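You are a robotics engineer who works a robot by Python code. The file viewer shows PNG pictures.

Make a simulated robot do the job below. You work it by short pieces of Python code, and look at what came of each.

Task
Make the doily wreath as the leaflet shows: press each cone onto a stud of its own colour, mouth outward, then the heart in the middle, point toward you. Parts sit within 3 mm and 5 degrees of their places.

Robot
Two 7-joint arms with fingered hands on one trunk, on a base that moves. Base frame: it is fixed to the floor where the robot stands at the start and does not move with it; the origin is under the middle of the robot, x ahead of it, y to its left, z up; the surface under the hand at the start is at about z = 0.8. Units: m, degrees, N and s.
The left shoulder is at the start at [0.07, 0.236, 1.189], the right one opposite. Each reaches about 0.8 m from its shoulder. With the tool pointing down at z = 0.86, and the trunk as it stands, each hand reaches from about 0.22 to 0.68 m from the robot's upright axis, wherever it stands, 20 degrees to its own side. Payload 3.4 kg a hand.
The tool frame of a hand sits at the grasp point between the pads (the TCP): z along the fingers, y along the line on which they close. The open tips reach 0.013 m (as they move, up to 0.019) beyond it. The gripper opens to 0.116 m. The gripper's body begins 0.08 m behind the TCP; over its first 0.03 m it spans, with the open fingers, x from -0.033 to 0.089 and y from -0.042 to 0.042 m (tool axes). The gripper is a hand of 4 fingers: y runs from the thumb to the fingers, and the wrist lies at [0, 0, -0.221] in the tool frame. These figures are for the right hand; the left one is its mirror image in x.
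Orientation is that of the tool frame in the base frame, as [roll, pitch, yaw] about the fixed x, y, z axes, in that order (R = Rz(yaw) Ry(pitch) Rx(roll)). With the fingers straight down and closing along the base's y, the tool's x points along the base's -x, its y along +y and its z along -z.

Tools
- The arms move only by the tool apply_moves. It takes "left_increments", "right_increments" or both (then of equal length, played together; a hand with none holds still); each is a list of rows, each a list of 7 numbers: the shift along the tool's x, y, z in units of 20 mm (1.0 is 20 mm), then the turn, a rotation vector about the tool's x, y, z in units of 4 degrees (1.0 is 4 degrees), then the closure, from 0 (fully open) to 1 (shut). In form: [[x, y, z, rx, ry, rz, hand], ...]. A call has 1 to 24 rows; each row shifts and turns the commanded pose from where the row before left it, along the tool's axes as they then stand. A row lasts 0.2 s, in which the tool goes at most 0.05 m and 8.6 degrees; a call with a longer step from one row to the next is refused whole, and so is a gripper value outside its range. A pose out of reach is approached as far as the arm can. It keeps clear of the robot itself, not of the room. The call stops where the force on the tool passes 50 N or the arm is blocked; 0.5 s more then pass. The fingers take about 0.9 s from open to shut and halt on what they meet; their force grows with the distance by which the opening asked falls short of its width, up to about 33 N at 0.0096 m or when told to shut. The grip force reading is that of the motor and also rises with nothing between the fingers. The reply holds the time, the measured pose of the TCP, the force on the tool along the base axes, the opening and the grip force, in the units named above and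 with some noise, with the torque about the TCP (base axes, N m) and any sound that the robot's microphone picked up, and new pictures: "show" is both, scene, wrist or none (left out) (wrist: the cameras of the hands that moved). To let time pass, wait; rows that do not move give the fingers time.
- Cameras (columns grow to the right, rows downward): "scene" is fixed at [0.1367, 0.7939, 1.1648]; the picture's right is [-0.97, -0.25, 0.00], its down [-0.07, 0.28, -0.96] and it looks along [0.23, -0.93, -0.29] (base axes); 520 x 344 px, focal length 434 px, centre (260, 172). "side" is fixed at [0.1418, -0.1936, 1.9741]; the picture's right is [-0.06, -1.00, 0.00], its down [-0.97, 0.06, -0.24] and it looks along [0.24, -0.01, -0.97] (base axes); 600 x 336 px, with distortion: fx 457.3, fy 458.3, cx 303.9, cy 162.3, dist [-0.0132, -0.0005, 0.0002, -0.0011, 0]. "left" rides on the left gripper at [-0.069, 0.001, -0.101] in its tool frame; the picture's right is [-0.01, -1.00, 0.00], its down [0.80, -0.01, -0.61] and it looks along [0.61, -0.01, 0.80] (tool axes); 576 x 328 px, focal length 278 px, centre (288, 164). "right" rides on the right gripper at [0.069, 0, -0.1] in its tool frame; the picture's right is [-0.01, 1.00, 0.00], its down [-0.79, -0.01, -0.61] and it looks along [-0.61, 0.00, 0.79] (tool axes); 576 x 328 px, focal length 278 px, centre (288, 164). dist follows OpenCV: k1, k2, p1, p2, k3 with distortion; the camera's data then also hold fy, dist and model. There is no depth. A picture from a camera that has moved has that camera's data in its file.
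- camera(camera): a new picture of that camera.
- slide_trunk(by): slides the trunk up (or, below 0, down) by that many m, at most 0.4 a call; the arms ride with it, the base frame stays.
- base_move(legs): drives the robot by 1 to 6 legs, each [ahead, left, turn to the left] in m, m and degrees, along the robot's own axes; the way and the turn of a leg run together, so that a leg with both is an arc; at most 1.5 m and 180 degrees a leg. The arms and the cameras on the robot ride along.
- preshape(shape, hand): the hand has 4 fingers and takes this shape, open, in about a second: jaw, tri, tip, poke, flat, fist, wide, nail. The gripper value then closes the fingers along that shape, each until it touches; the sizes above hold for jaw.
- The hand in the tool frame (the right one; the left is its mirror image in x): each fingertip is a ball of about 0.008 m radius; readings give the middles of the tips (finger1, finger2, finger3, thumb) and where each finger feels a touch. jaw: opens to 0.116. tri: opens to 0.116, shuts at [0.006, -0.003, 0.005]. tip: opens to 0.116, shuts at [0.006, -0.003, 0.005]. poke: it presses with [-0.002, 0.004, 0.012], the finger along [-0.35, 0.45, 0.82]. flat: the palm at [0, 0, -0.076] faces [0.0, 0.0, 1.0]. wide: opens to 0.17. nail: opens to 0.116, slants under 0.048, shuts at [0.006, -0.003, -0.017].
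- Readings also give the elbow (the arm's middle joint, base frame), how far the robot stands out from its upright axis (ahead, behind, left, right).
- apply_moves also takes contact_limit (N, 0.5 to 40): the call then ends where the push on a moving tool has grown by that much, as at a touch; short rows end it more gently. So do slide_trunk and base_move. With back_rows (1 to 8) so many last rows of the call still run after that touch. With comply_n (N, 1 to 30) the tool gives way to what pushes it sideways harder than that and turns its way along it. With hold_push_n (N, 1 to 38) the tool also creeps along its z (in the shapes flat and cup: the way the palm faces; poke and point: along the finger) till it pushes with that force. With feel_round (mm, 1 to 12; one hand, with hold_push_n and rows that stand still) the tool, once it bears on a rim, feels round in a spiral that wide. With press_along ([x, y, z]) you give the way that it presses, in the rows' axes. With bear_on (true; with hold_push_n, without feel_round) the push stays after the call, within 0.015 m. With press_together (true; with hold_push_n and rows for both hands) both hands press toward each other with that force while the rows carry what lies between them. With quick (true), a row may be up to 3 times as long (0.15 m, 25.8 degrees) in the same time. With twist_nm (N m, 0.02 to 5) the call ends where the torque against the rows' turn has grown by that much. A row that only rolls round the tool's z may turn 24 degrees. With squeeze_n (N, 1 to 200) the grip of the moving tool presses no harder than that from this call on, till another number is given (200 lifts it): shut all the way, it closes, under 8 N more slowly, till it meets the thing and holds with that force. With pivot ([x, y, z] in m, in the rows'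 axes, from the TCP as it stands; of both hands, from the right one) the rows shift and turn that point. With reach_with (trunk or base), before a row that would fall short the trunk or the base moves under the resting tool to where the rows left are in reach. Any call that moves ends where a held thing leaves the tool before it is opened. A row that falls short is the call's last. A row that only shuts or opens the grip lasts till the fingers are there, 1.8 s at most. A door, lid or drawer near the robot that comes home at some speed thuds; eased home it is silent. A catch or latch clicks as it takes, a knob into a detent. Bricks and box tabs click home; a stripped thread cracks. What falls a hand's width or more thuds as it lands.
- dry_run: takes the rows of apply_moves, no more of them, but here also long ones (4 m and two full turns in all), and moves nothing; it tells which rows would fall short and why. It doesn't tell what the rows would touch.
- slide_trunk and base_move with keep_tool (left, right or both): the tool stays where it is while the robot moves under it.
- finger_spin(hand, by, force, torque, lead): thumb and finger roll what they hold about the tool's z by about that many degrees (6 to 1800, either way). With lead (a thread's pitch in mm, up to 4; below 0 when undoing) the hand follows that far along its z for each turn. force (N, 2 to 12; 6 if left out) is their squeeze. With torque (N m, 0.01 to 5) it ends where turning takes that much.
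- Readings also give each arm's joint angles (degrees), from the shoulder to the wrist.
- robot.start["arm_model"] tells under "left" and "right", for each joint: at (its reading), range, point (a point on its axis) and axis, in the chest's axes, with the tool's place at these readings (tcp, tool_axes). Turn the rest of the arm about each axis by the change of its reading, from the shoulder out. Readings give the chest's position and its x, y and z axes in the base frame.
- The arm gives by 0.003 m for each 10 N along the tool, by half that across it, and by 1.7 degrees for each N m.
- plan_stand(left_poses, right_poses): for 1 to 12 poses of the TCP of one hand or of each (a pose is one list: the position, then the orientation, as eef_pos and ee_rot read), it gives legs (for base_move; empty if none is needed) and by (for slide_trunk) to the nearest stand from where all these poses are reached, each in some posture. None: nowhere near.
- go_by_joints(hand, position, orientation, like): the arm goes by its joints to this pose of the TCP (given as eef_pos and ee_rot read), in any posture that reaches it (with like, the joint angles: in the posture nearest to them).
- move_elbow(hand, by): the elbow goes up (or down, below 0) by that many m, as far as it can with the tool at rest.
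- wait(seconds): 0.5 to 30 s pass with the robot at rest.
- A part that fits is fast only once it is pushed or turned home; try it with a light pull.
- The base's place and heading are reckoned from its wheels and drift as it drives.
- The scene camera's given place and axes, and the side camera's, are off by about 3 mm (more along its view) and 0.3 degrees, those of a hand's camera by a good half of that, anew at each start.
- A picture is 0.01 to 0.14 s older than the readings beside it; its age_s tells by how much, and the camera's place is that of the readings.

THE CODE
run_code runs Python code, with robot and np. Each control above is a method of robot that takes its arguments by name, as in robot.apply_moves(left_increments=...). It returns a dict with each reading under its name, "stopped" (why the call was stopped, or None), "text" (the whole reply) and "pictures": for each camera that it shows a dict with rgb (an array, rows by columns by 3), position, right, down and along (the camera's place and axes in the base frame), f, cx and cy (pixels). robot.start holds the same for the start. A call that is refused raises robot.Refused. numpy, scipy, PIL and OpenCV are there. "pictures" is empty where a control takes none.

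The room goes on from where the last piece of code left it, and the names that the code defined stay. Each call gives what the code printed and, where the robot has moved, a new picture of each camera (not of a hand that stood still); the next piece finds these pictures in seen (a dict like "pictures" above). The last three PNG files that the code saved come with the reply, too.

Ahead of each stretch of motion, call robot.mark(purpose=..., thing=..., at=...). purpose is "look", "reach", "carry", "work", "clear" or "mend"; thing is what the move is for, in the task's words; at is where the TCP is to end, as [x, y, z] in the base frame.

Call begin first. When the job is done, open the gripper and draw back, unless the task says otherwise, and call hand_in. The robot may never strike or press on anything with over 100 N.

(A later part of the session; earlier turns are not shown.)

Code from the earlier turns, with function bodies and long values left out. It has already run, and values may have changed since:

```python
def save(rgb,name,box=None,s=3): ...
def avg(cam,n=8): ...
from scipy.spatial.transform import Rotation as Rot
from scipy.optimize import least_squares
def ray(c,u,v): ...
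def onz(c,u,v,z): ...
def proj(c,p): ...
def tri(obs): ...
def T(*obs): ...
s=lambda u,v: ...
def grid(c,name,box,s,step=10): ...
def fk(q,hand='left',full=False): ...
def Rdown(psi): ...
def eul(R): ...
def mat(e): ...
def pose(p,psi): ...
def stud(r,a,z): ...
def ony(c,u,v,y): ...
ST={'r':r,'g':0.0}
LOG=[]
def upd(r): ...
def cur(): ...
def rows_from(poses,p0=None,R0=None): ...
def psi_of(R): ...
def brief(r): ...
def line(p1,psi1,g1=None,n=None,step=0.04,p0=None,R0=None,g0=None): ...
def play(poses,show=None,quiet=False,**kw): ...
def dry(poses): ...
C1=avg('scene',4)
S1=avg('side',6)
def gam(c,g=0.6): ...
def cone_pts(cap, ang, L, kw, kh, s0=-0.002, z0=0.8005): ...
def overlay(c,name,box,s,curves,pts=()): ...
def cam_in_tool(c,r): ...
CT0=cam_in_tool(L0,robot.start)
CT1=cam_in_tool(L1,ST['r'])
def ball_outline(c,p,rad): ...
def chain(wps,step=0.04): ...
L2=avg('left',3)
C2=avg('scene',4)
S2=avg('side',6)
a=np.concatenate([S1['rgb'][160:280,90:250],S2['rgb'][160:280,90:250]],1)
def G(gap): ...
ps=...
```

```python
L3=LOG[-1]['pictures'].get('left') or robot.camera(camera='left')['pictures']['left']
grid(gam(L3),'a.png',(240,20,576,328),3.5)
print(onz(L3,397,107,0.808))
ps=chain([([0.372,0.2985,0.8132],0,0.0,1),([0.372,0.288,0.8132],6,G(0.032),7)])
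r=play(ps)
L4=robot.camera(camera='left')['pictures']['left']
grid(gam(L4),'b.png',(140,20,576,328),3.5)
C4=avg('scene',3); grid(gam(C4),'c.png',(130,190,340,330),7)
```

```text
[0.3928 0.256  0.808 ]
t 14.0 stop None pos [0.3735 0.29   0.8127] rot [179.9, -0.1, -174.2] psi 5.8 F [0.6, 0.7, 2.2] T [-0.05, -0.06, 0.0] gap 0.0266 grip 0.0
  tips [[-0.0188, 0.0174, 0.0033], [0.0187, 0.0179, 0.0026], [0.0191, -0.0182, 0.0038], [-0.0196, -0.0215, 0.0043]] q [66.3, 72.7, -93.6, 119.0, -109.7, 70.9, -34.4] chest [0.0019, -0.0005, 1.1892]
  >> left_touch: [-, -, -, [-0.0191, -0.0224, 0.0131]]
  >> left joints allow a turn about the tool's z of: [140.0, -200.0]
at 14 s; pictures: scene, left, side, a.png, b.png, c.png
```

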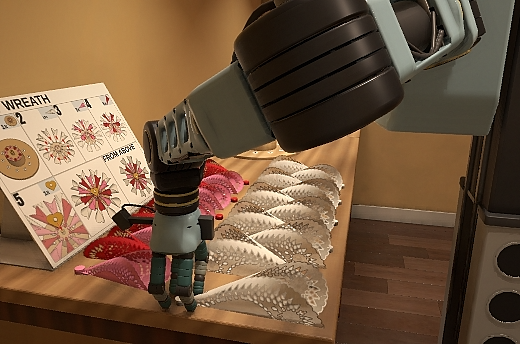

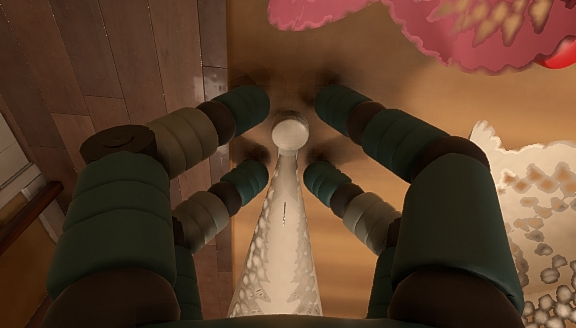

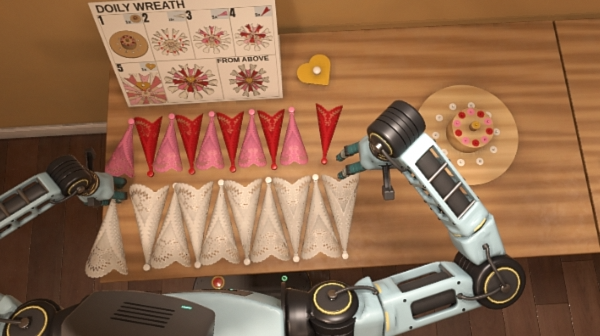

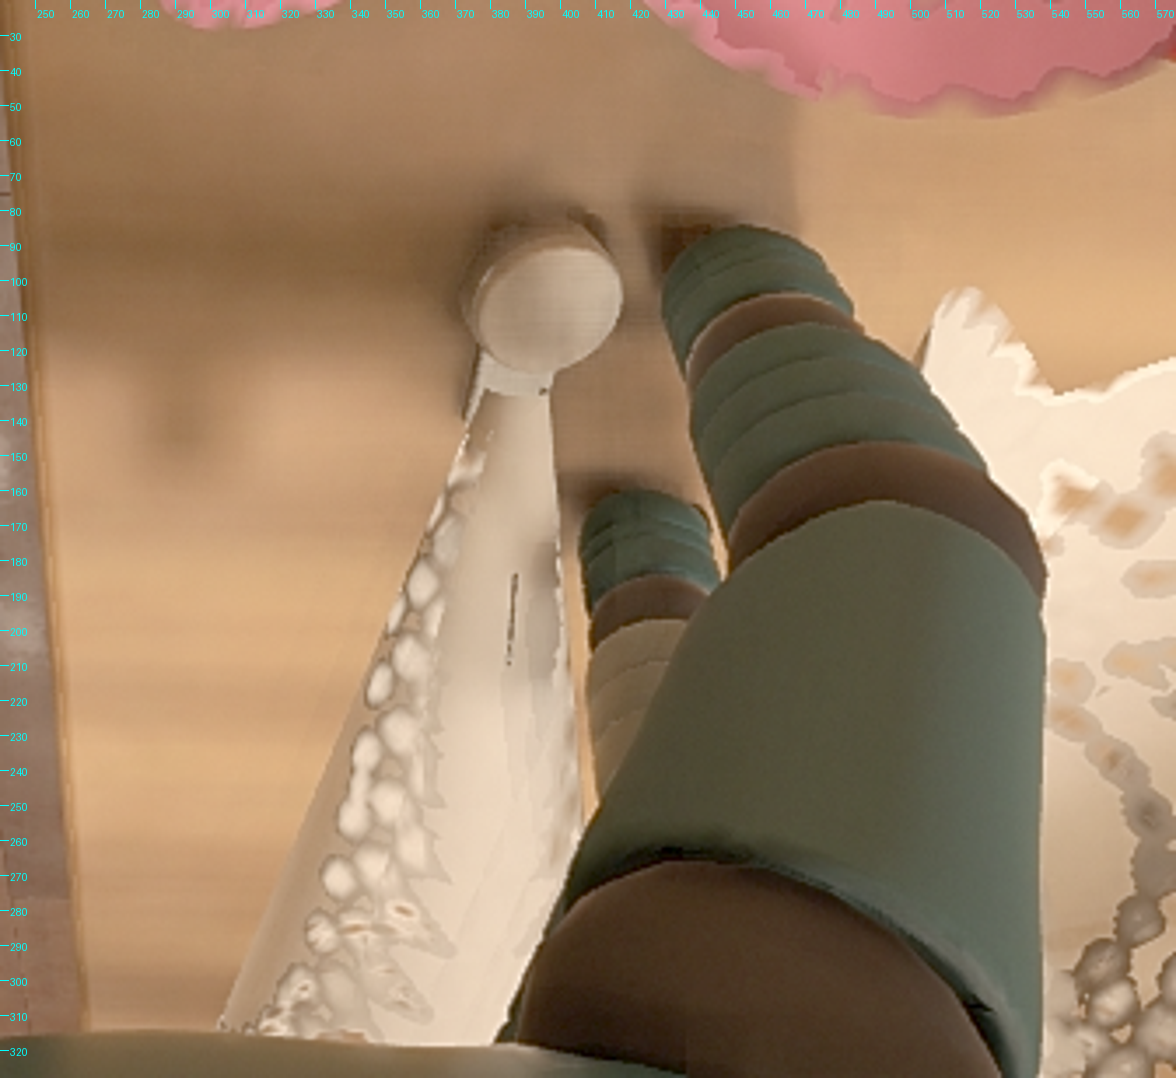

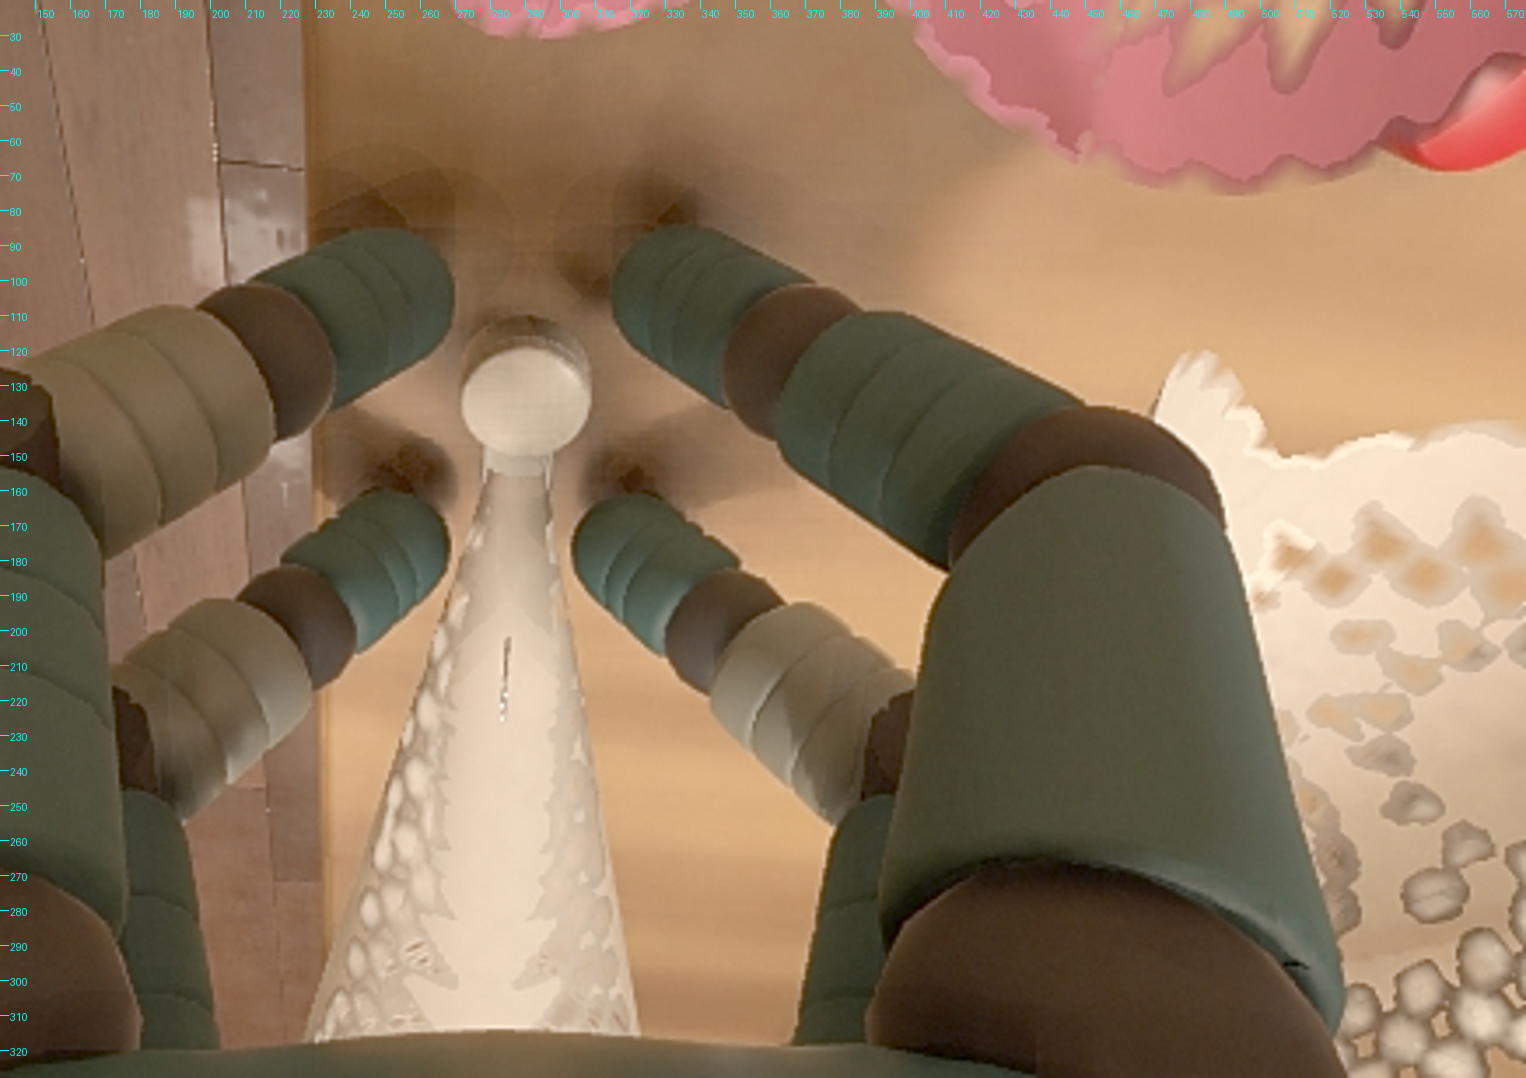

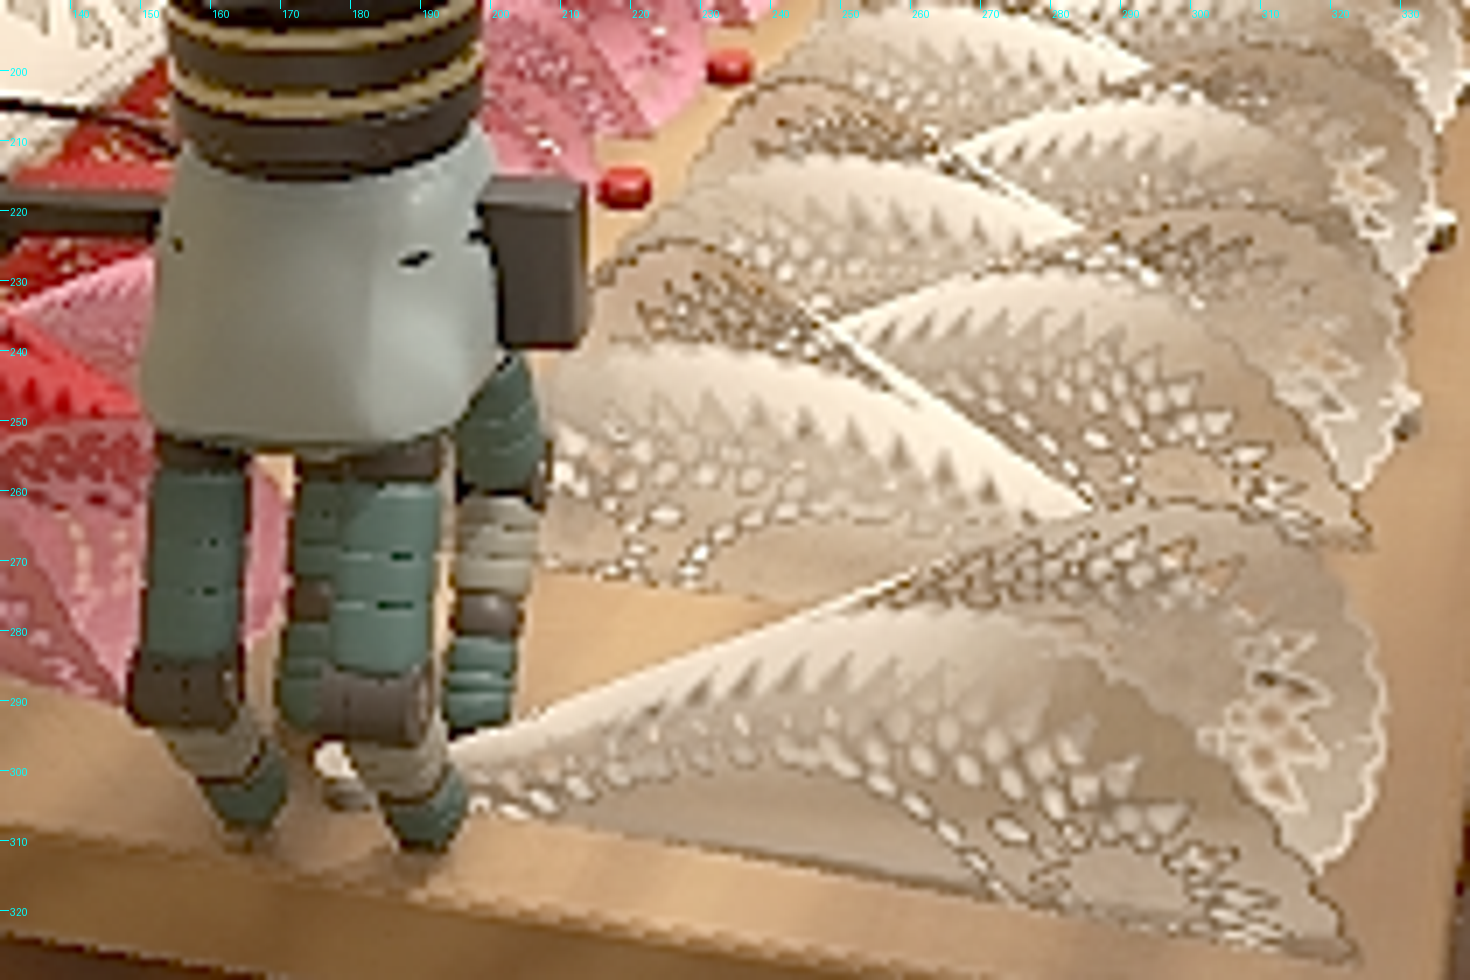

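```python
CTp=np.array([-0.0685,0.0003,-0.0997])
CTR=np.array([(CT0[k]+CT1[k])/2 for k in ('right','down','along')]).T
U,_,Vt=np.linalg.svd(CTR); CTR=U@Vt
CT=dict(position=CTp,right=CTR[:,0],down=CTR[:,1],along=CTR[:,2],f=278.2,cx=288.,cy=164.)
def tool_from_cam(c):
    Rc=np.array([c['right'],c['down'],c['along']]).T; U,_,Vt=np.linalg.svd(Rc); Rc=U@Vt
    R=Rc@CTR.T; return np.array(c['position'])-R@CTp,R
print(tool_from_cam(L4), cur()[0])
cap=onz(L4,289.9,134.8,0.808); print('cap',cap, 'dia',np.linalg.norm(onz(L4,271.5,134.8,0.808)-onz(L4,308.5,134.8,0.808)))
print('front bottom edge',onz(L4,290,110.5,0.800),'front top',onz(L4,290,119.5,0.808))
a=onz(L4,283.7,226,0.827); b=onz(L4,274.5,316,0.83); print(a,b, np.degrees(np.arctan2(*(cap-a)[1::-1])),np.degrees(np.arctan2(*(cap-b)[1::-1])))
```

```text
(array([0.3729, 0.2897, 0.8128]), array([[-0.9949, -0.1005, -0.002 ],
       [-0.1005,  0.9949,  0.0007],
       [ 0.002 ,  0.0009, -1.    ]])) [0.3735 0.29   0.8127]
cap [0.3777 0.289  0.808 ] dia 0.01620016129038153
front bottom edge [0.3853 0.2898 0.8   ] front top [0.3851 0.2898 0.808 ]
[0.3396 0.2876 0.827 ] [0.2549 0.285  0.83  ] 2.0169068829517856 1.8439027778961274
at 14 s; pictures: none, as the robot has not moved
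```

```python
def hv(a): return np.array([np.cos(np.radians(a)),np.sin(np.radians(a)),0])
t=cap-0.019*hv(2); t[2]=0.8142
p,R=cur()
ps=chain([([p[0]-0.002,p[1],0.8148],5,G(0.031),1),(t,2,G(0.031),3)])
r=play(ps,show='wrist')
L5=r['pictures']['left']; grid(gam(L5),'a.png',(180,50,400,250),5)
t2=t.copy(); t2[2]=0.8137
r=play([(t2,Rdown(2),1.0),(t2,Rdown(2),1.0),(t2,Rdown(2),1.0)],squeeze_n=14,show='wrist')
L5=r['pictures']['left']; grid(gam(L5),'b.png',(180,50,400,250),5)
```

```text
t 15.4 stop None pos [0.3584 0.2878 0.8149] rot [179.8, 0.2, -178.2] psi 1.8 F [0.4, 0.0, 0.2] T [-0.05, 0.01, 0.03] gap 0.0307 grip 0.1
  tips [[-0.019, 0.0243, 0.0046], [0.0187, 0.0242, 0.0049], [0.019, -0.0238, 0.0047], [-0.0192, -0.0226, 0.0046]] q [65.6, 74.9, -94.1, 122.7, -111.5, 70.6, -36.4] chest [0.0018, -0.0005, 1.1892]
  >> left joints allow a turn about the tool's z of: [130.0, -210.0]
t 16.5 stop None pos [0.36   0.2881 0.8137] rot [179.9, 0.3, -177.7] psi 2.3 F [1.4, -0.9, 2.4] T [0.03, -0.04, -0.03] gap 0.0149 grip 14.1
  tips [[-0.0192, 0.0147, 0.0037], [0.0189, 0.0159, 0.0041], [0.0191, -0.0163, 0.0047], [-0.0187, -0.012, 0.0038]] q [65.5, 74.8, -94.1, 122.5, -111.5, 70.5, -36.1] chest [0.0017, -0.0006, 1.1892]
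  >> left_touch: [[-0.0175, 0.0093, 0.006], [0.0201, 0.0096, 0.0041], [0.0196, -0.0095, 0.0034], [-0.0187, -0.0071, 0.0058]]
  >> left joints allow a turn about the tool's z of: [130.0, -210.0]
at 17 s; pictures: scene, left, side, a.png, b.png
```

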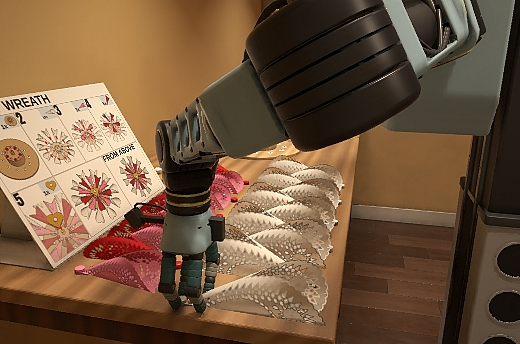

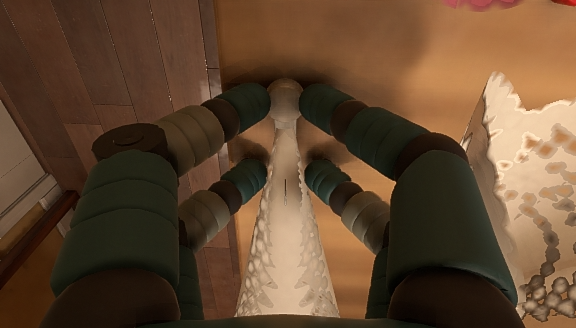

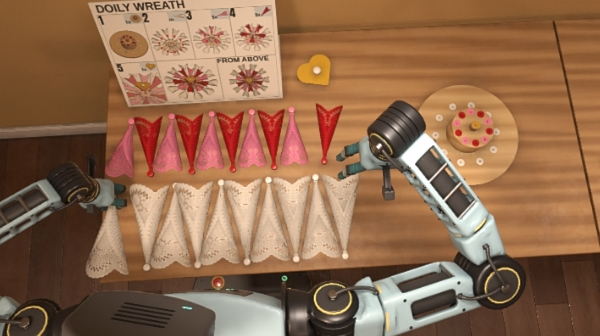

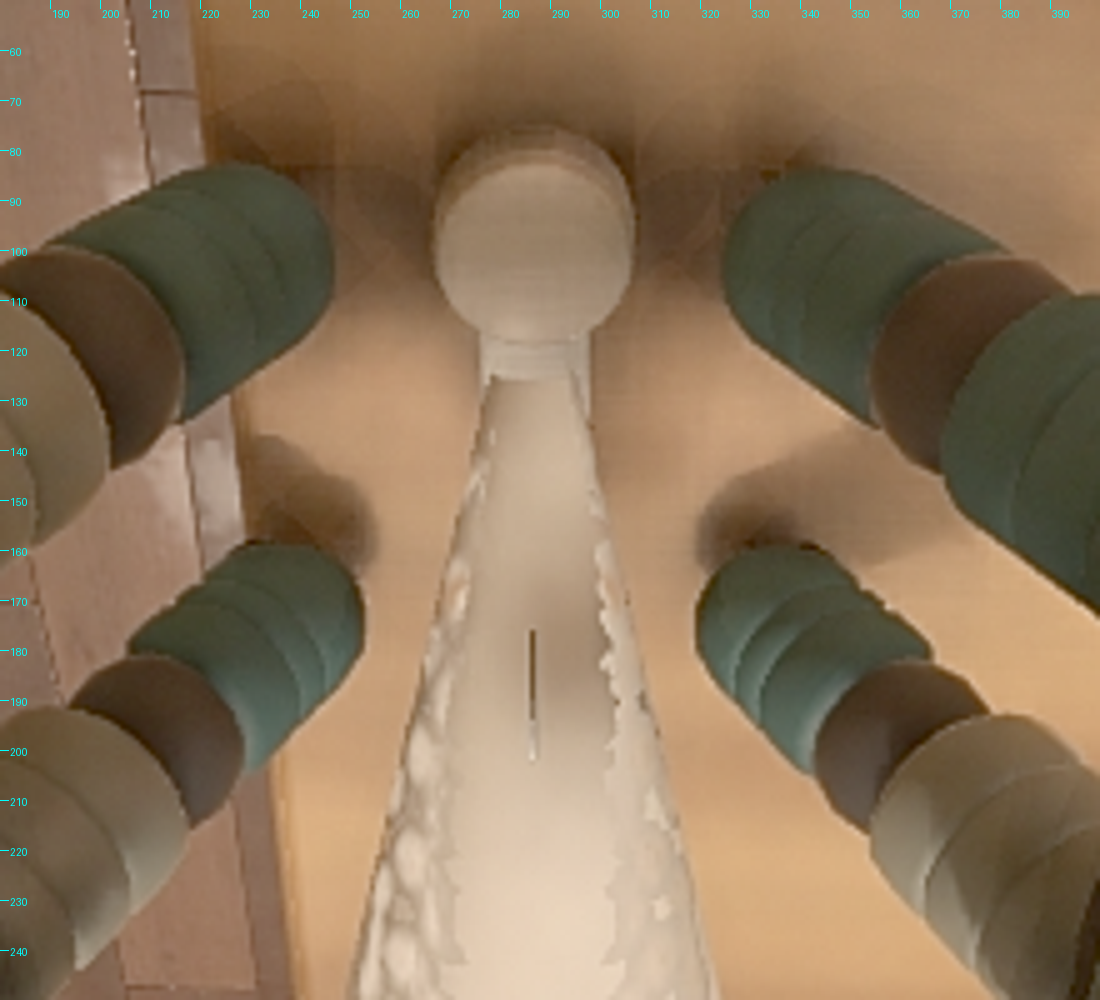

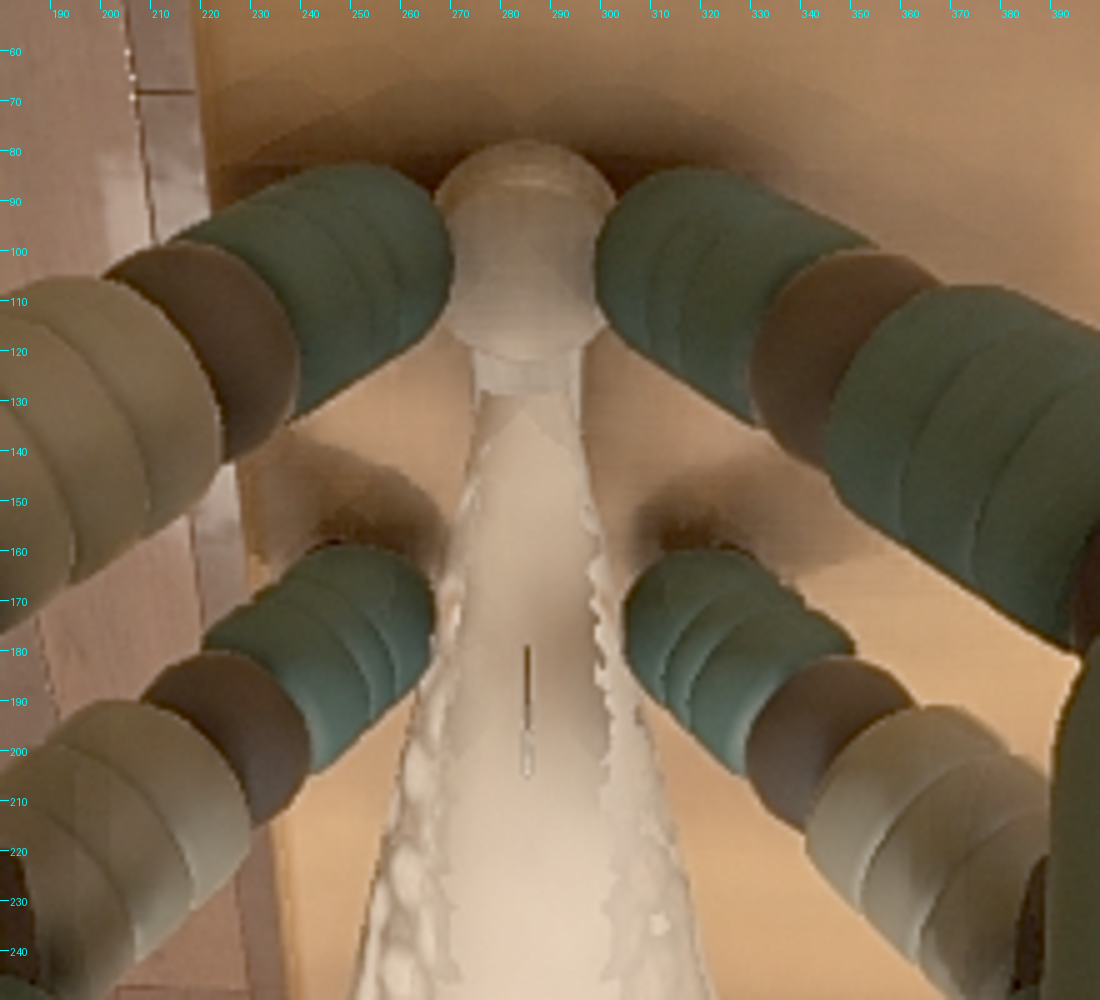

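```python
robot.mark(purpose='carry',thing='white cone',at=[0.42,-0.62,0.82])
p,R=cur()
ps=chain([([p[0],p[1],0.822],2,1.0,2),([p[0]+0.02,p[1]-0.01,0.925],2,1.0,5)])
r=play(ps,show='wrist')
L6=r['pictures']['left']; grid(gam(L6),'a.png',(180,50,400,250),5)
C6=avg('scene',3); grid(gam(C6),'b.png',(130,150,360,330),6)
```

```text
t 18.5 stop None pos [0.3796 0.2795 0.9252] rot [-180.0, -0.6, -178.3] psi 1.7 F [0.3, 0.6, 0.0] T [-0.01, 0.01, 0.0] gap 0.0132 grip 14.0
  tips [[-0.0189, 0.0092, 0.0023], [0.0189, 0.015, 0.0043], [0.0193, -0.0155, 0.004], [-0.0192, -0.0081, 0.0022]] q [75.7, 75.5, -83.1, 125.8, -96.6, 86.6, -38.0] chest [0.0019, -0.0006, 1.1892]
  >> left_touch: [[-0.0154, 0.0084, 0.0109], [0.0201, 0.0101, 0.0026], [0.0203, -0.0098, 0.0028], [-0.016, -0.0078, 0.011]]
  >> left joints allow a turn about the tool's z of: [130.0, -210.0]
at 18 s; pictures: scene, left, side, a.png, b.png
```

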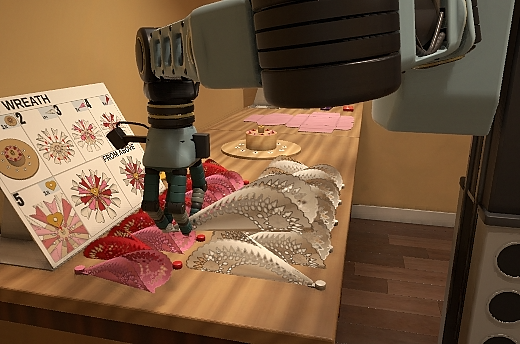

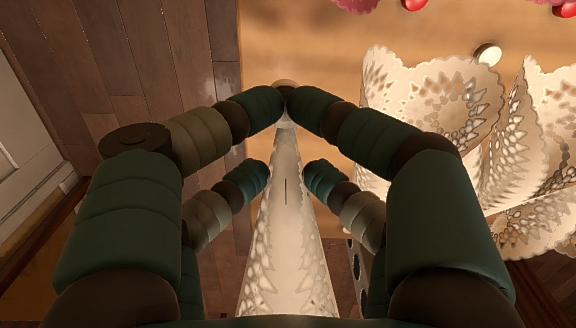

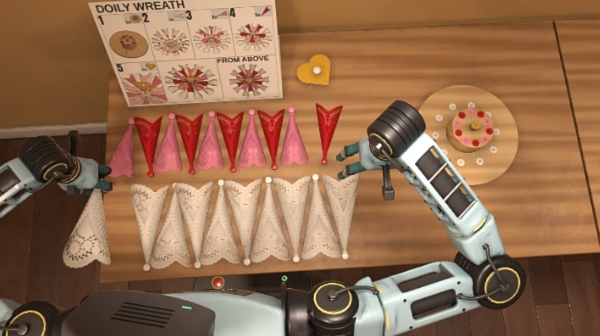

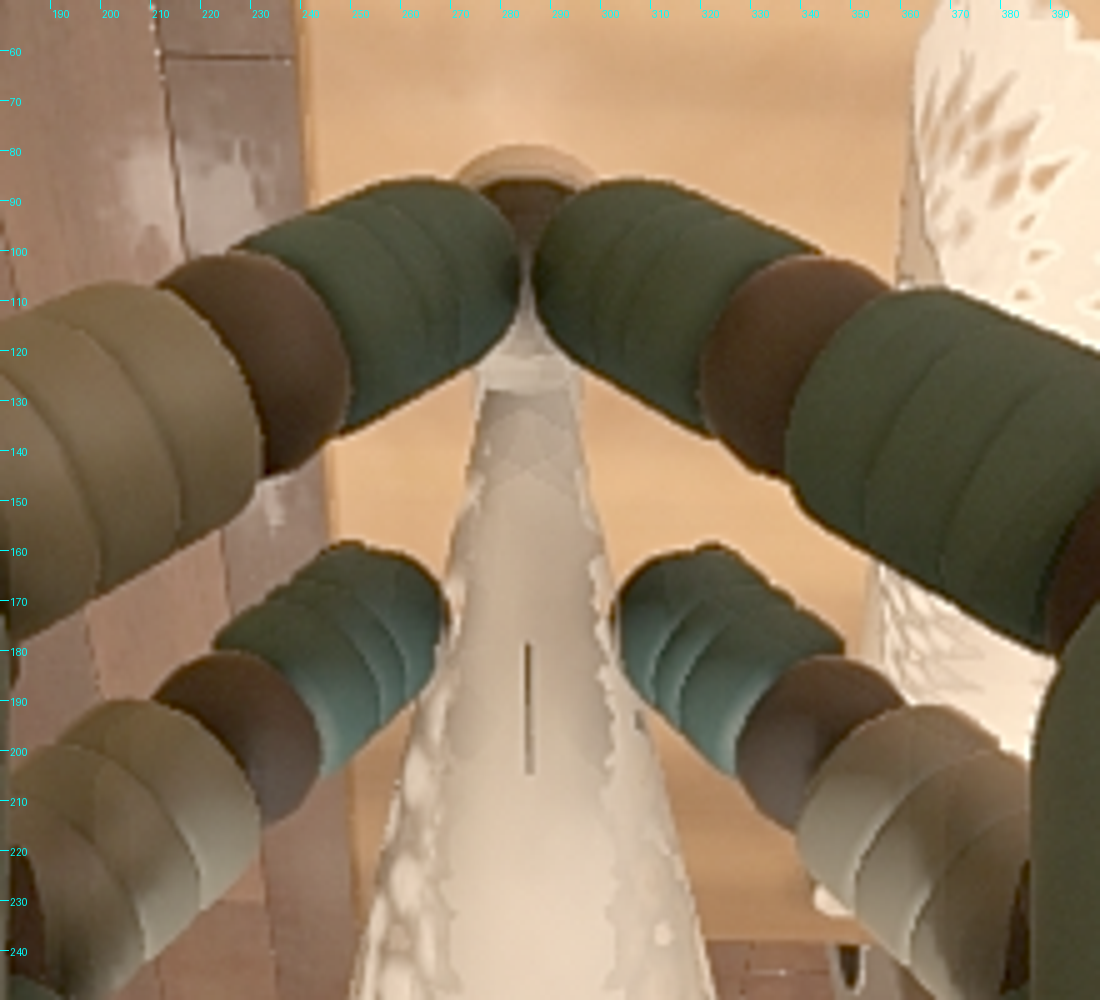

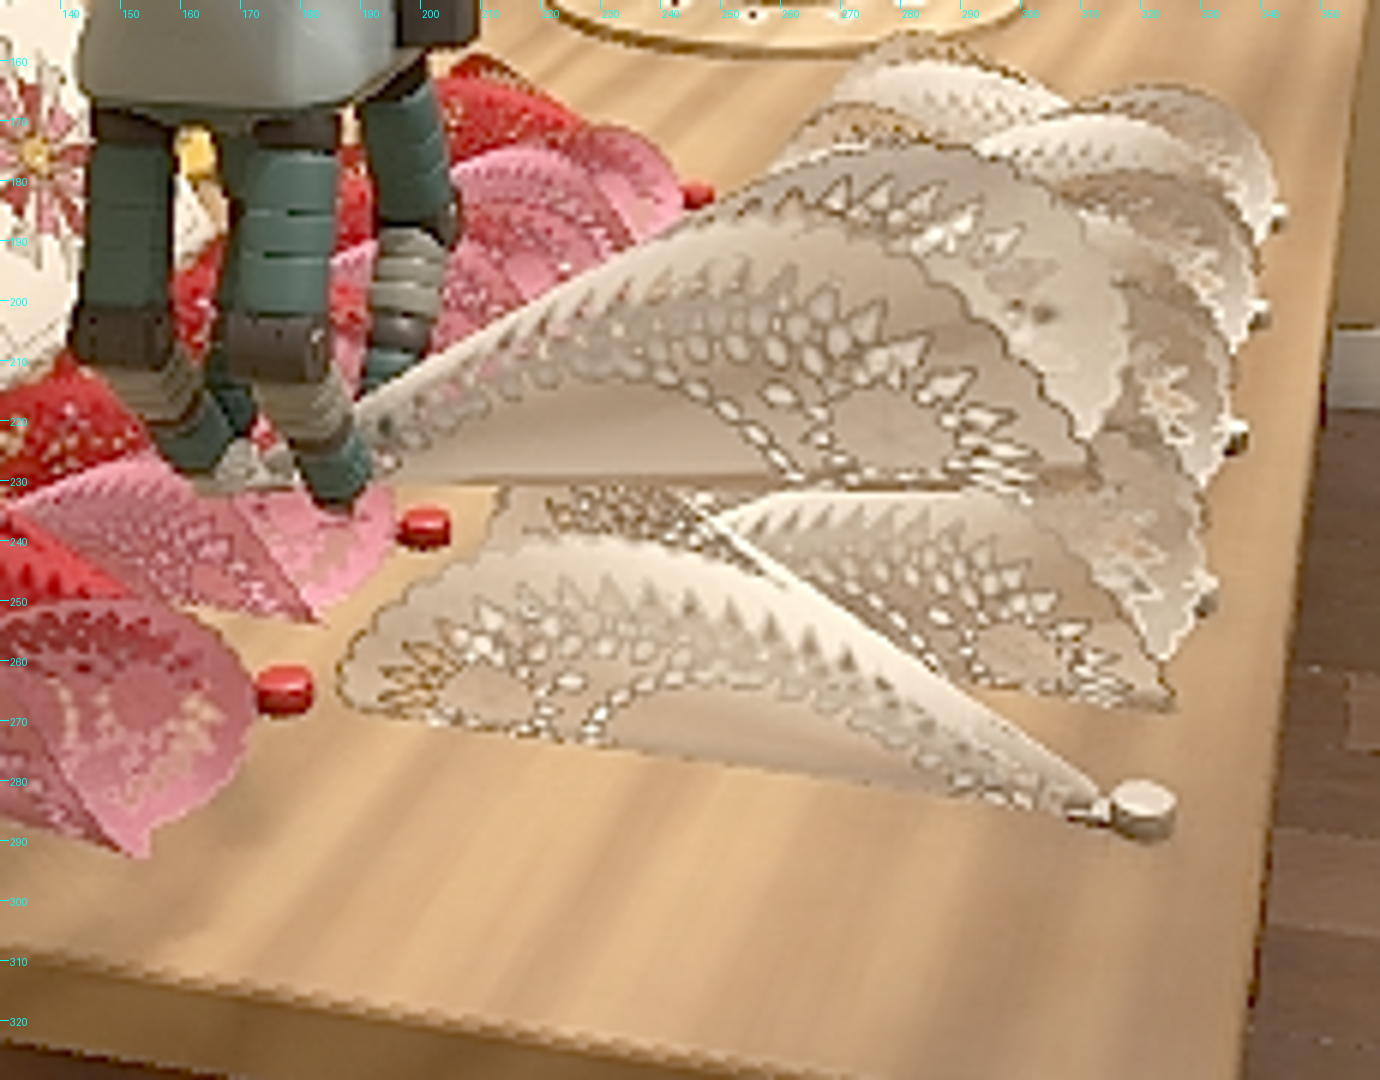

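```python
def axis_elev(c,top,bot,heading):
    ns=[]
    for (a,b) in (top,bot):
        n=np.cross(ray(c,*a)[1],ray(c,*b)[1]); n/=np.linalg.norm(n); ns.append(n)
    u=hv(heading)
    def f(x):
        d=u*np.cos(x[0])+np.array([0,0,1])*np.sin(x[0])
        return [abs(n@d)-np.sin(x[1]) for n in ns]
    return np.degrees(least_squares(f,[0.3,0.23]).x)
print(axis_elev(C4,((194.3,296.4),(258.6,271.4)),((204.3,306.9),(287,322)),182))
print(axis_elev(C6,((190,218),(250,183.3)),((196.7,230.8),(270,231.3)),182))
print(axis_elev(C1,((190,285.8),(247,264.5)),((208,293),(268,303.5)),180))
grid(gam(C6),'a.png',(150,165,330,245),9)
grid(gam(C4),'b.png',(170,255,340,335),9)
```

```text
[13.8086 13.7241]
[19.824  13.4199]
[14.1284 13.1134]
at 18 s; pictures: a.png, b.png
```

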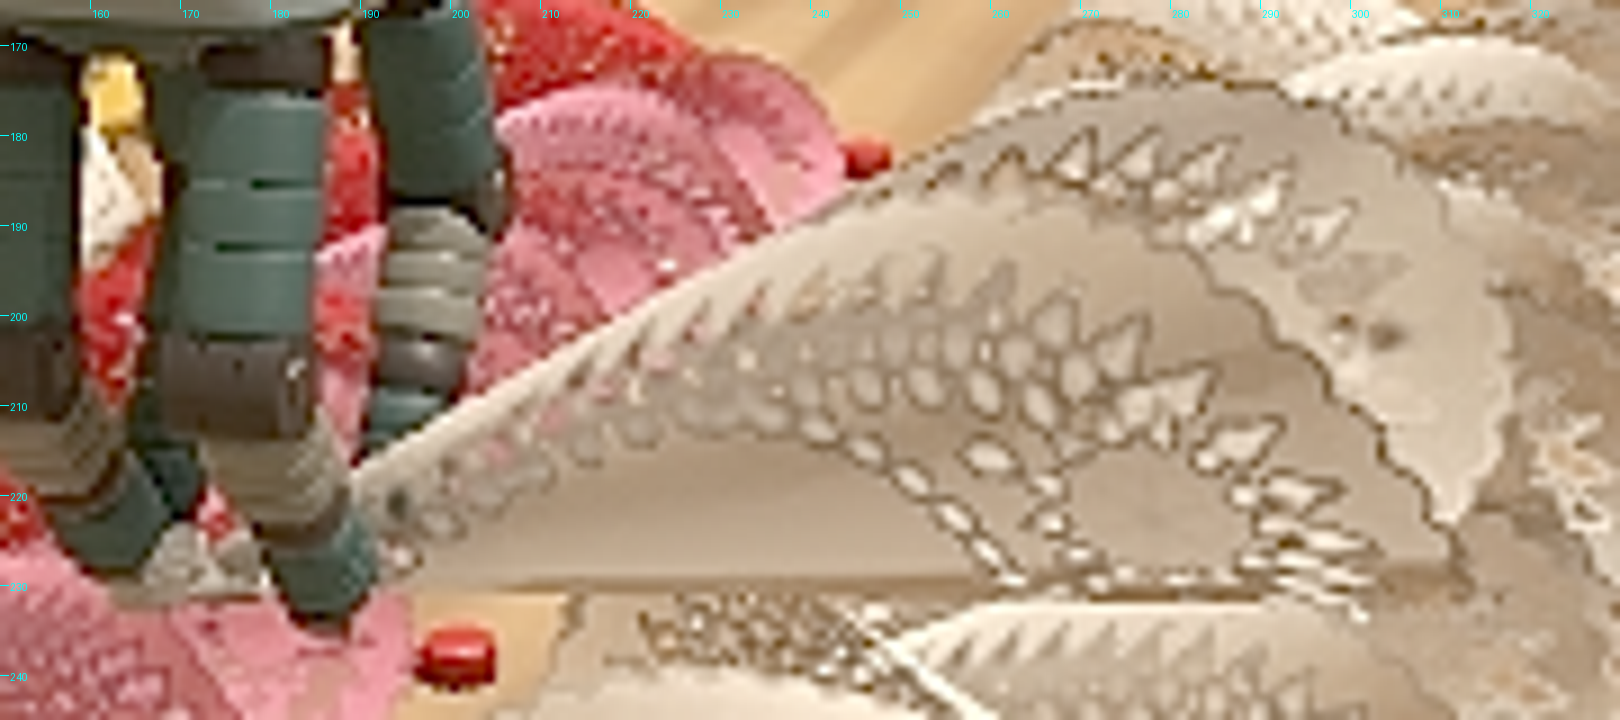

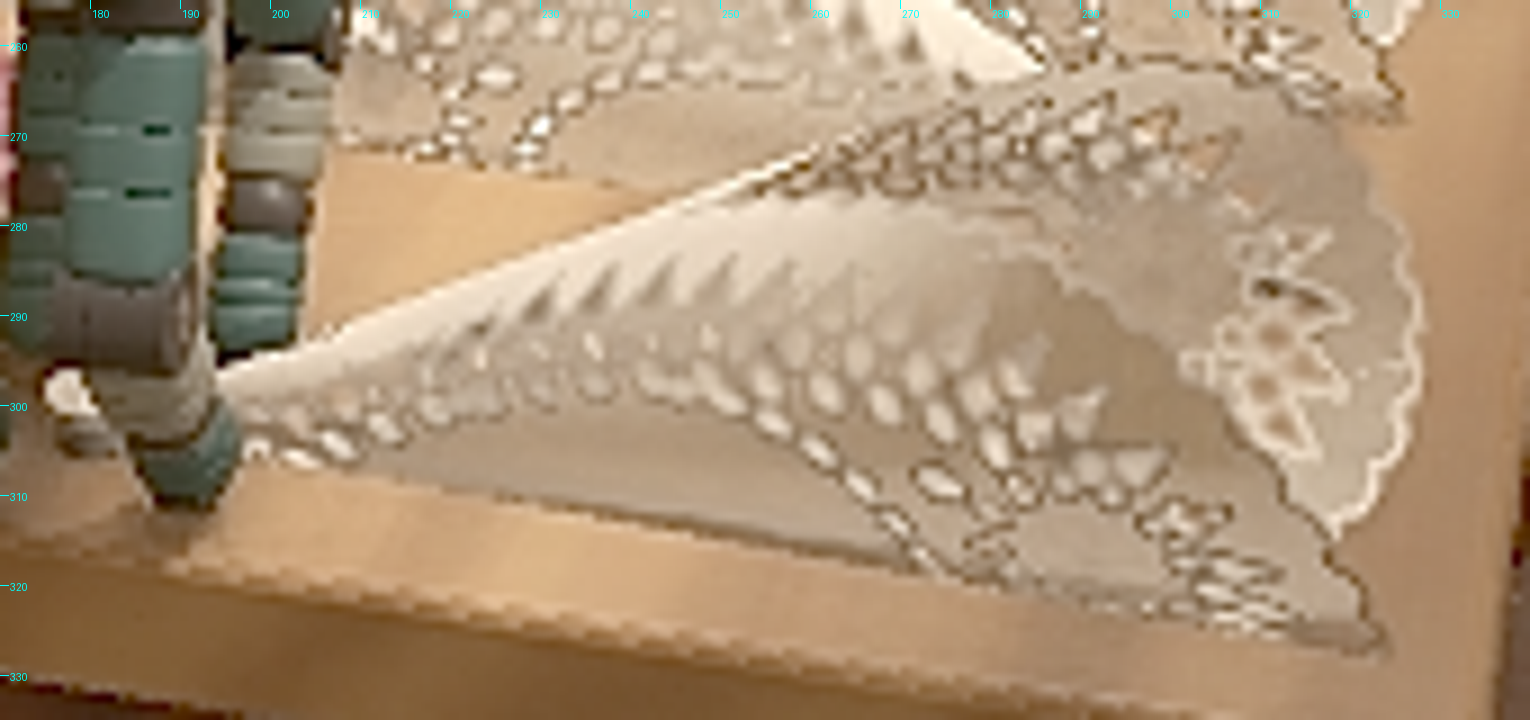

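```python
def Rz(a): return Rot.from_euler('z',a,degrees=True).as_matrix()
def Rlean(psi,b): # lean b>0 raises the camera-side pair
    return Rdown(psi)@Rot.from_euler('y',-b,degrees=True).as_matrix()
print(Rlean(0,6)@np.array([-0.019,0,0]))
def dry_at(stand,poses,dz=0.0):
    # poses in world for a hypothetical stand (x,y,heading)
    x,y,h=stand; bx,by,bh=ST['r']['robot x, y, heading']
    out=[]
    for p,R in poses:
        pl=Rz(-h)@(np.asarray(p)-[x,y,dz]); Rl=Rz(-h)@R
        out.append((Rz(bh)@pl+[bx,by,0],Rz(bh)@Rl,ST['g']))
    try: t=robot.dry_run(left_increments=rows_from(out))['text']
    except robot.Refused as e: t='REFUSED '+str(e)
    return '\n'.join(l for l in t.split('\n') if 'fingertips' not in l)
def place_pose(a,r=0.082,z=0.82,up=0.0):
    # case 1 (camera inward) for a in 90..270, else case 2
    a=(a+90)%360-90
    p=stud(r+0.017,a,z+up)
    return (p,Rlean(a-180,8)) if a>=89 else (p,Rlean(a,-8))
def pick_pose(x,y,typ,up=0.0,off=0.046):
    return (np.array([x-0.017 if typ=='A' else x+0.017,y+off,0.816+up]),Rlean(0,8 if typ=='A' else -8))
Wc=[(0.391 if i%2==0 else 0.187,0.254-0.0614*i,'AB'[i%2]) for i in range(10)]
for st in [(-0.03,-0.42,-30),(0.03,-0.46,-15),(0.08,-0.486,0)]:
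    print(st)
    for a in (90,126,162,198,54,18):
        print(' stud',a,dry_at(st,[place_pose(a,up=0.11),place_pose(a)]))
    for i in range(1,8):
        print(' W',i+1,dry_at(st,[pick_pose(*Wc[i],up=0.11),pick_pose(*Wc[i]),pick_pose(*Wc[i],off=0.03)]))
```

```text
[0.0189 0.     0.002 ]
(-0.03, -0.42, -30)
 stud 90 every row is in reach
 stud 126 every row is in reach
 stud 162 every row is in reach
 stud 198 every row is in reach
 stud 54 every row is in reach
 stud 18 left hand would fall short: row 1, 2 (row 1: the arm is stretched; short by 0.009 m and 1.0 degrees; no clear posture reaches the last pose from here; it does with the base 0.1 m ahead and 0.0 to the left; it does with the tool turned by [-20.0, -22.0, 4.0] degrees about the base axes; with reach_with the robot looks for a place from which the rows are in reach)
 W 2 left hand would fall short: row 1, 2 (row 1: joint 2 at its end (1 is at the shoulder); short by 0.321 m and 15.0 degrees; another posture of the arm reaches the last pose; with reach_with the robot looks for a place from which the rows are in reach)
 W 3 every row is in reach
 W 4 left hand would fall short: row 1, 2 (row 1: joint 4 at its end (1 is at the shoulder); short by 0.378 m and 21.0 degrees; another posture of the arm reaches the last pose; with reach_with the robot looks for a place from which the rows are in reach)
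 W 5 every row is in reach
 W 6 left hand would fall short: row 1, 2, 3 (row 1: joint 4 at its end (1 is at the shoulder); short by 0.306 m and 21.0 degrees; another posture of the arm reaches the last pose; with reach_with the robot looks for a place from which the rows are in reach)
 W 7 every row is in reach
 W 8 left hand would fall short: row 1, 2, 3 (row 1: joint 4 at its end (1 is at the shoulder); short by 0.229 m and 20.0 degrees; the last pose is in reach with the trunk moved by 0.05 m; with reach_with the robot looks for a place from which the rows are in reach)
(0.03, -0.46, -15)
 stud 90 every row is in reach
 stud 126 every row is in reach
 stud 162 every row is in reach
 stud 198 every row is in reach
 stud 54 every row is in reach
 stud 18 left hand would fall short: row 2 (row 2: the arm is stretched; short by 0.086 m and 0.0 degrees; the last pose is in reach with the trunk moved by -0.1 m; with reach_with the robot looks for a place from which the rows are in reach)
 W 2 every row is in reach
 W 3 every row is in reach
 W 4 every row is in reach
 W 5 every row is in reach
 W 6 left hand would fall short: row 1, 2 (row 1: joint 4 at its end (1 is at the shoulder); short by 0.238 m and 10.0 degrees; another posture of the arm reaches the last pose; with reach_with the robot looks for a place from which the rows are in reach)
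 W 7 every row is in reach
 W 8 left hand would fall short: row 1, 2, 3 (row 1: joint 4 at its end (1 is at the shoulder); short by 0.204 m and 10.0 degrees; the last pose is in reach with the trunk moved by 0.05 m; with reach_with the robot looks for a place from which the rows are in reach)
(0.08, -0.486, 0)
 stud 90 every row is in reach
 stud 126 every row is in reach
 stud 162 every row is in reach
 stud 198 left hand would fall short: row 2 (row 2: the arm would meet the robot's body; short by 0.084 m and 0.0 degrees; the last pose is in reach with the trunk moved by -0.1 m; with reach_with the robot looks for a place from which the rows are in reach)
 stud 54 every row is in reach
 stud 18 left hand would fall short: row 1, 2 (row 1: joint 2 at its end (1 is at the shoulder); short by 0.011 m and 0.0 degrees; no clear posture reaches the last pose from here; it does with the base 0.1 m ahead and 0.0 to the left; it does with the tool turned by [-28.0, -9.0, 4.0] degrees about the base axes; with reach_with the robot looks for a place from which the rows are in reach)
 W 2 every row is in reach
 W 3 every row is in reach
 W 4 every row is in reach
 W 5 every row is in reach
 W 6 every row is in reach
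 W 7 every row is in reach
 W 8 left hand would fall short: row 1, 2, 3 (row 1: joint 4 at its end (1 is at the shoulder); short by 0.158 m and 4.0 degrees; the last pose is in reach with the trunk moved by 0.05 m; with reach_with the robot looks for a place from which the rows are in reach)
at 18 s; pictures: scene, side
```

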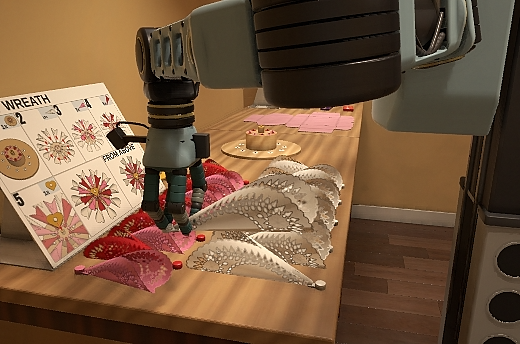

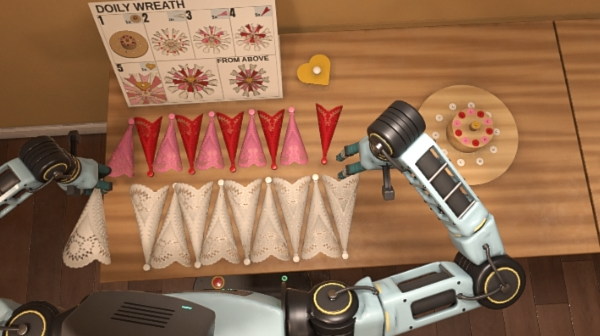

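```python
def shoulder(stand): 
    x,y,h=stand; return np.array([x,y,0])+Rz(h)@np.array([0.067,0.2376,0])
def arc_poses(S,p0,psi0,b0,p1,psi1,b1,n):
    d0=(p0-S)[:2]; d1=(p1-S)[:2]
    r0,r1=np.linalg.norm(d0),np.linalg.norm(d1); a0,a1=np.arctan2(d0[1],d0[0]),np.arctan2(d1[1],d1[0])
    out=[]
    for i in range(1,n+1):
        s=i/n; r=r0+(r1-r0)*s; r-=max(0,r-0.33)*np.sin(np.pi*s)*0.8; a=a0+(a1-a0)*s
        out.append((np.array([S[0]+r*np.cos(a),S[1]+r*np.sin(a),p0[2]+(p1[2]-p0[2])*s]),Rlean(psi0+(psi1-psi0)*s,b0+(b1-b0)*s)))
    return out
def trial(st,i,a,dz=0):
    x,y,t=Wc[i]; psi=0 if t=='A' else 180
    pk=np.array([x,y+0.04,0.816])-0.017*hv(psi); pl=stud(0.099,a,0.822); up=np.array([0,0,0.11])
    S=shoulder(st)
    bx,by,bh=ST['r']['robot x, y, heading']; p,R=cur(); pw=Rz(st[2]-bh)@(p-[bx,by,0])+[st[0],st[1],dz]; psw=psi_of(R)+st[2]-bh
    ps=arc_poses(S,pw,psw,0,pk+up,psi,8,5)+[(pk,Rlean(psi,8)),(pk+up,Rlean(psi,8))]+arc_poses(S,pk+up,psi,8,pl+up,a-180,8,8)+[(pl,Rlean(a-180,8))]
    return dry_at(st,ps,dz)
for st in [(0.03,-0.49,-15),(0.02,-0.47,-22)]:
    print(st)
    for i,a in ((1,198),(2,126),(3,234),(4,90),(6,54)): print(i+1,a,trial(st,i,a))
```

```text
(0.03, -0.49, -15)
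2 198 every row is in reach
3 126 every row is in reach
4 234 every row is in reach
5 90 every row is in reach
7 54 every row is in reach
(0.02, -0.47, -22)
2 198 every row is in reach
3 126 every row is in reach
4 234 left hand would fall short: row 14, 15, 16 (row 14: joint 1, 2 at its end (1 is at the shoulder); short by 0.097 m and 10.0 degrees; another posture of the arm reaches the last pose; with reach_with the robot looks for a place from which the rows are in reach)
5 90 every row is in reach
7 54 every row is in reach
at 18 s; pictures: scene, side
```

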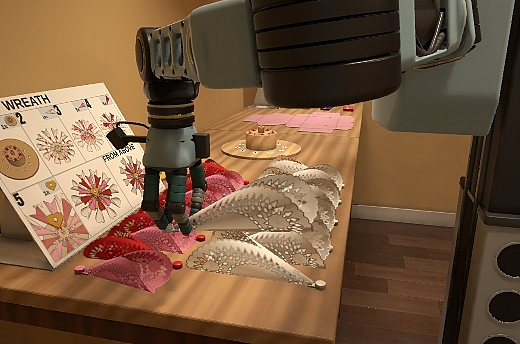

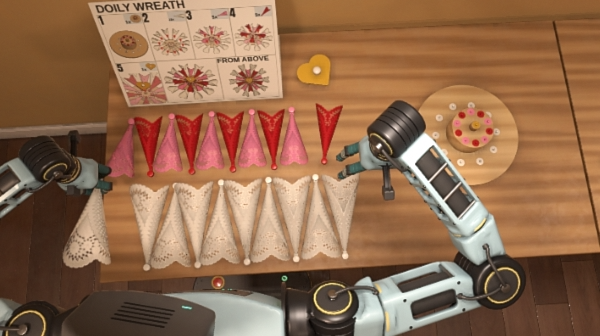

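```python
def leg_to(stand):
    bx,by,bh=ST['r']['robot x, y, heading']
    d=(Rz(-bh)@np.array([stand[0]-bx,stand[1]-by,0]))[:2]; th=np.radians(stand[2]-bh)
    if abs(th)>1e-3:
        V=np.array([[np.sin(th),-(1-np.cos(th))],[1-np.cos(th),np.sin(th)]])/th; d=np.linalg.solve(V,d)
    return [float(d[0]),float(d[1]),float(np.degrees(th))]
lg=leg_to((0.03,-0.49,-15)); print(lg)
robot.mark(purpose='carry',thing='white cone',at=[0.397,-0.619,0.824])
r=upd(robot.base_move(legs=[lg])); brief(r); print(r['robot x, y, heading'],r['right_eef_pos'])
```

```text
[0.09179985632547095, -0.48566735998489047, -15.2]
t 21.6 stop None pos [ 0.4711 -0.3285  0.9257] rot [-179.7, -0.5, 166.8] psi -13.2 F [-0.2, -0.5, 0.3] T [-0.01, -0.01, 0.0] gap 0.0132 grip 14.1
  tips [[-0.0189, 0.0092, 0.0023], [0.0189, 0.015, 0.0043], [0.0193, -0.0155, 0.004], [-0.0192, -0.0081, 0.0022]] q [75.7, 75.8, -83.0, 125.8, -96.4, 86.4, -38.3] chest [0.0326, -0.4989, 1.1902]
  >> left_touch: [[-0.0155, 0.0088, 0.0107], [0.02, 0.0103, 0.0031], [0.0202, -0.0097, 0.0033], [-0.0154, -0.008, 0.0116]]
[0.0333, -0.5006, -15.0] [0.2786, -0.9227, 1.0886]
at 22 s; pictures: scene, right, left, side
```

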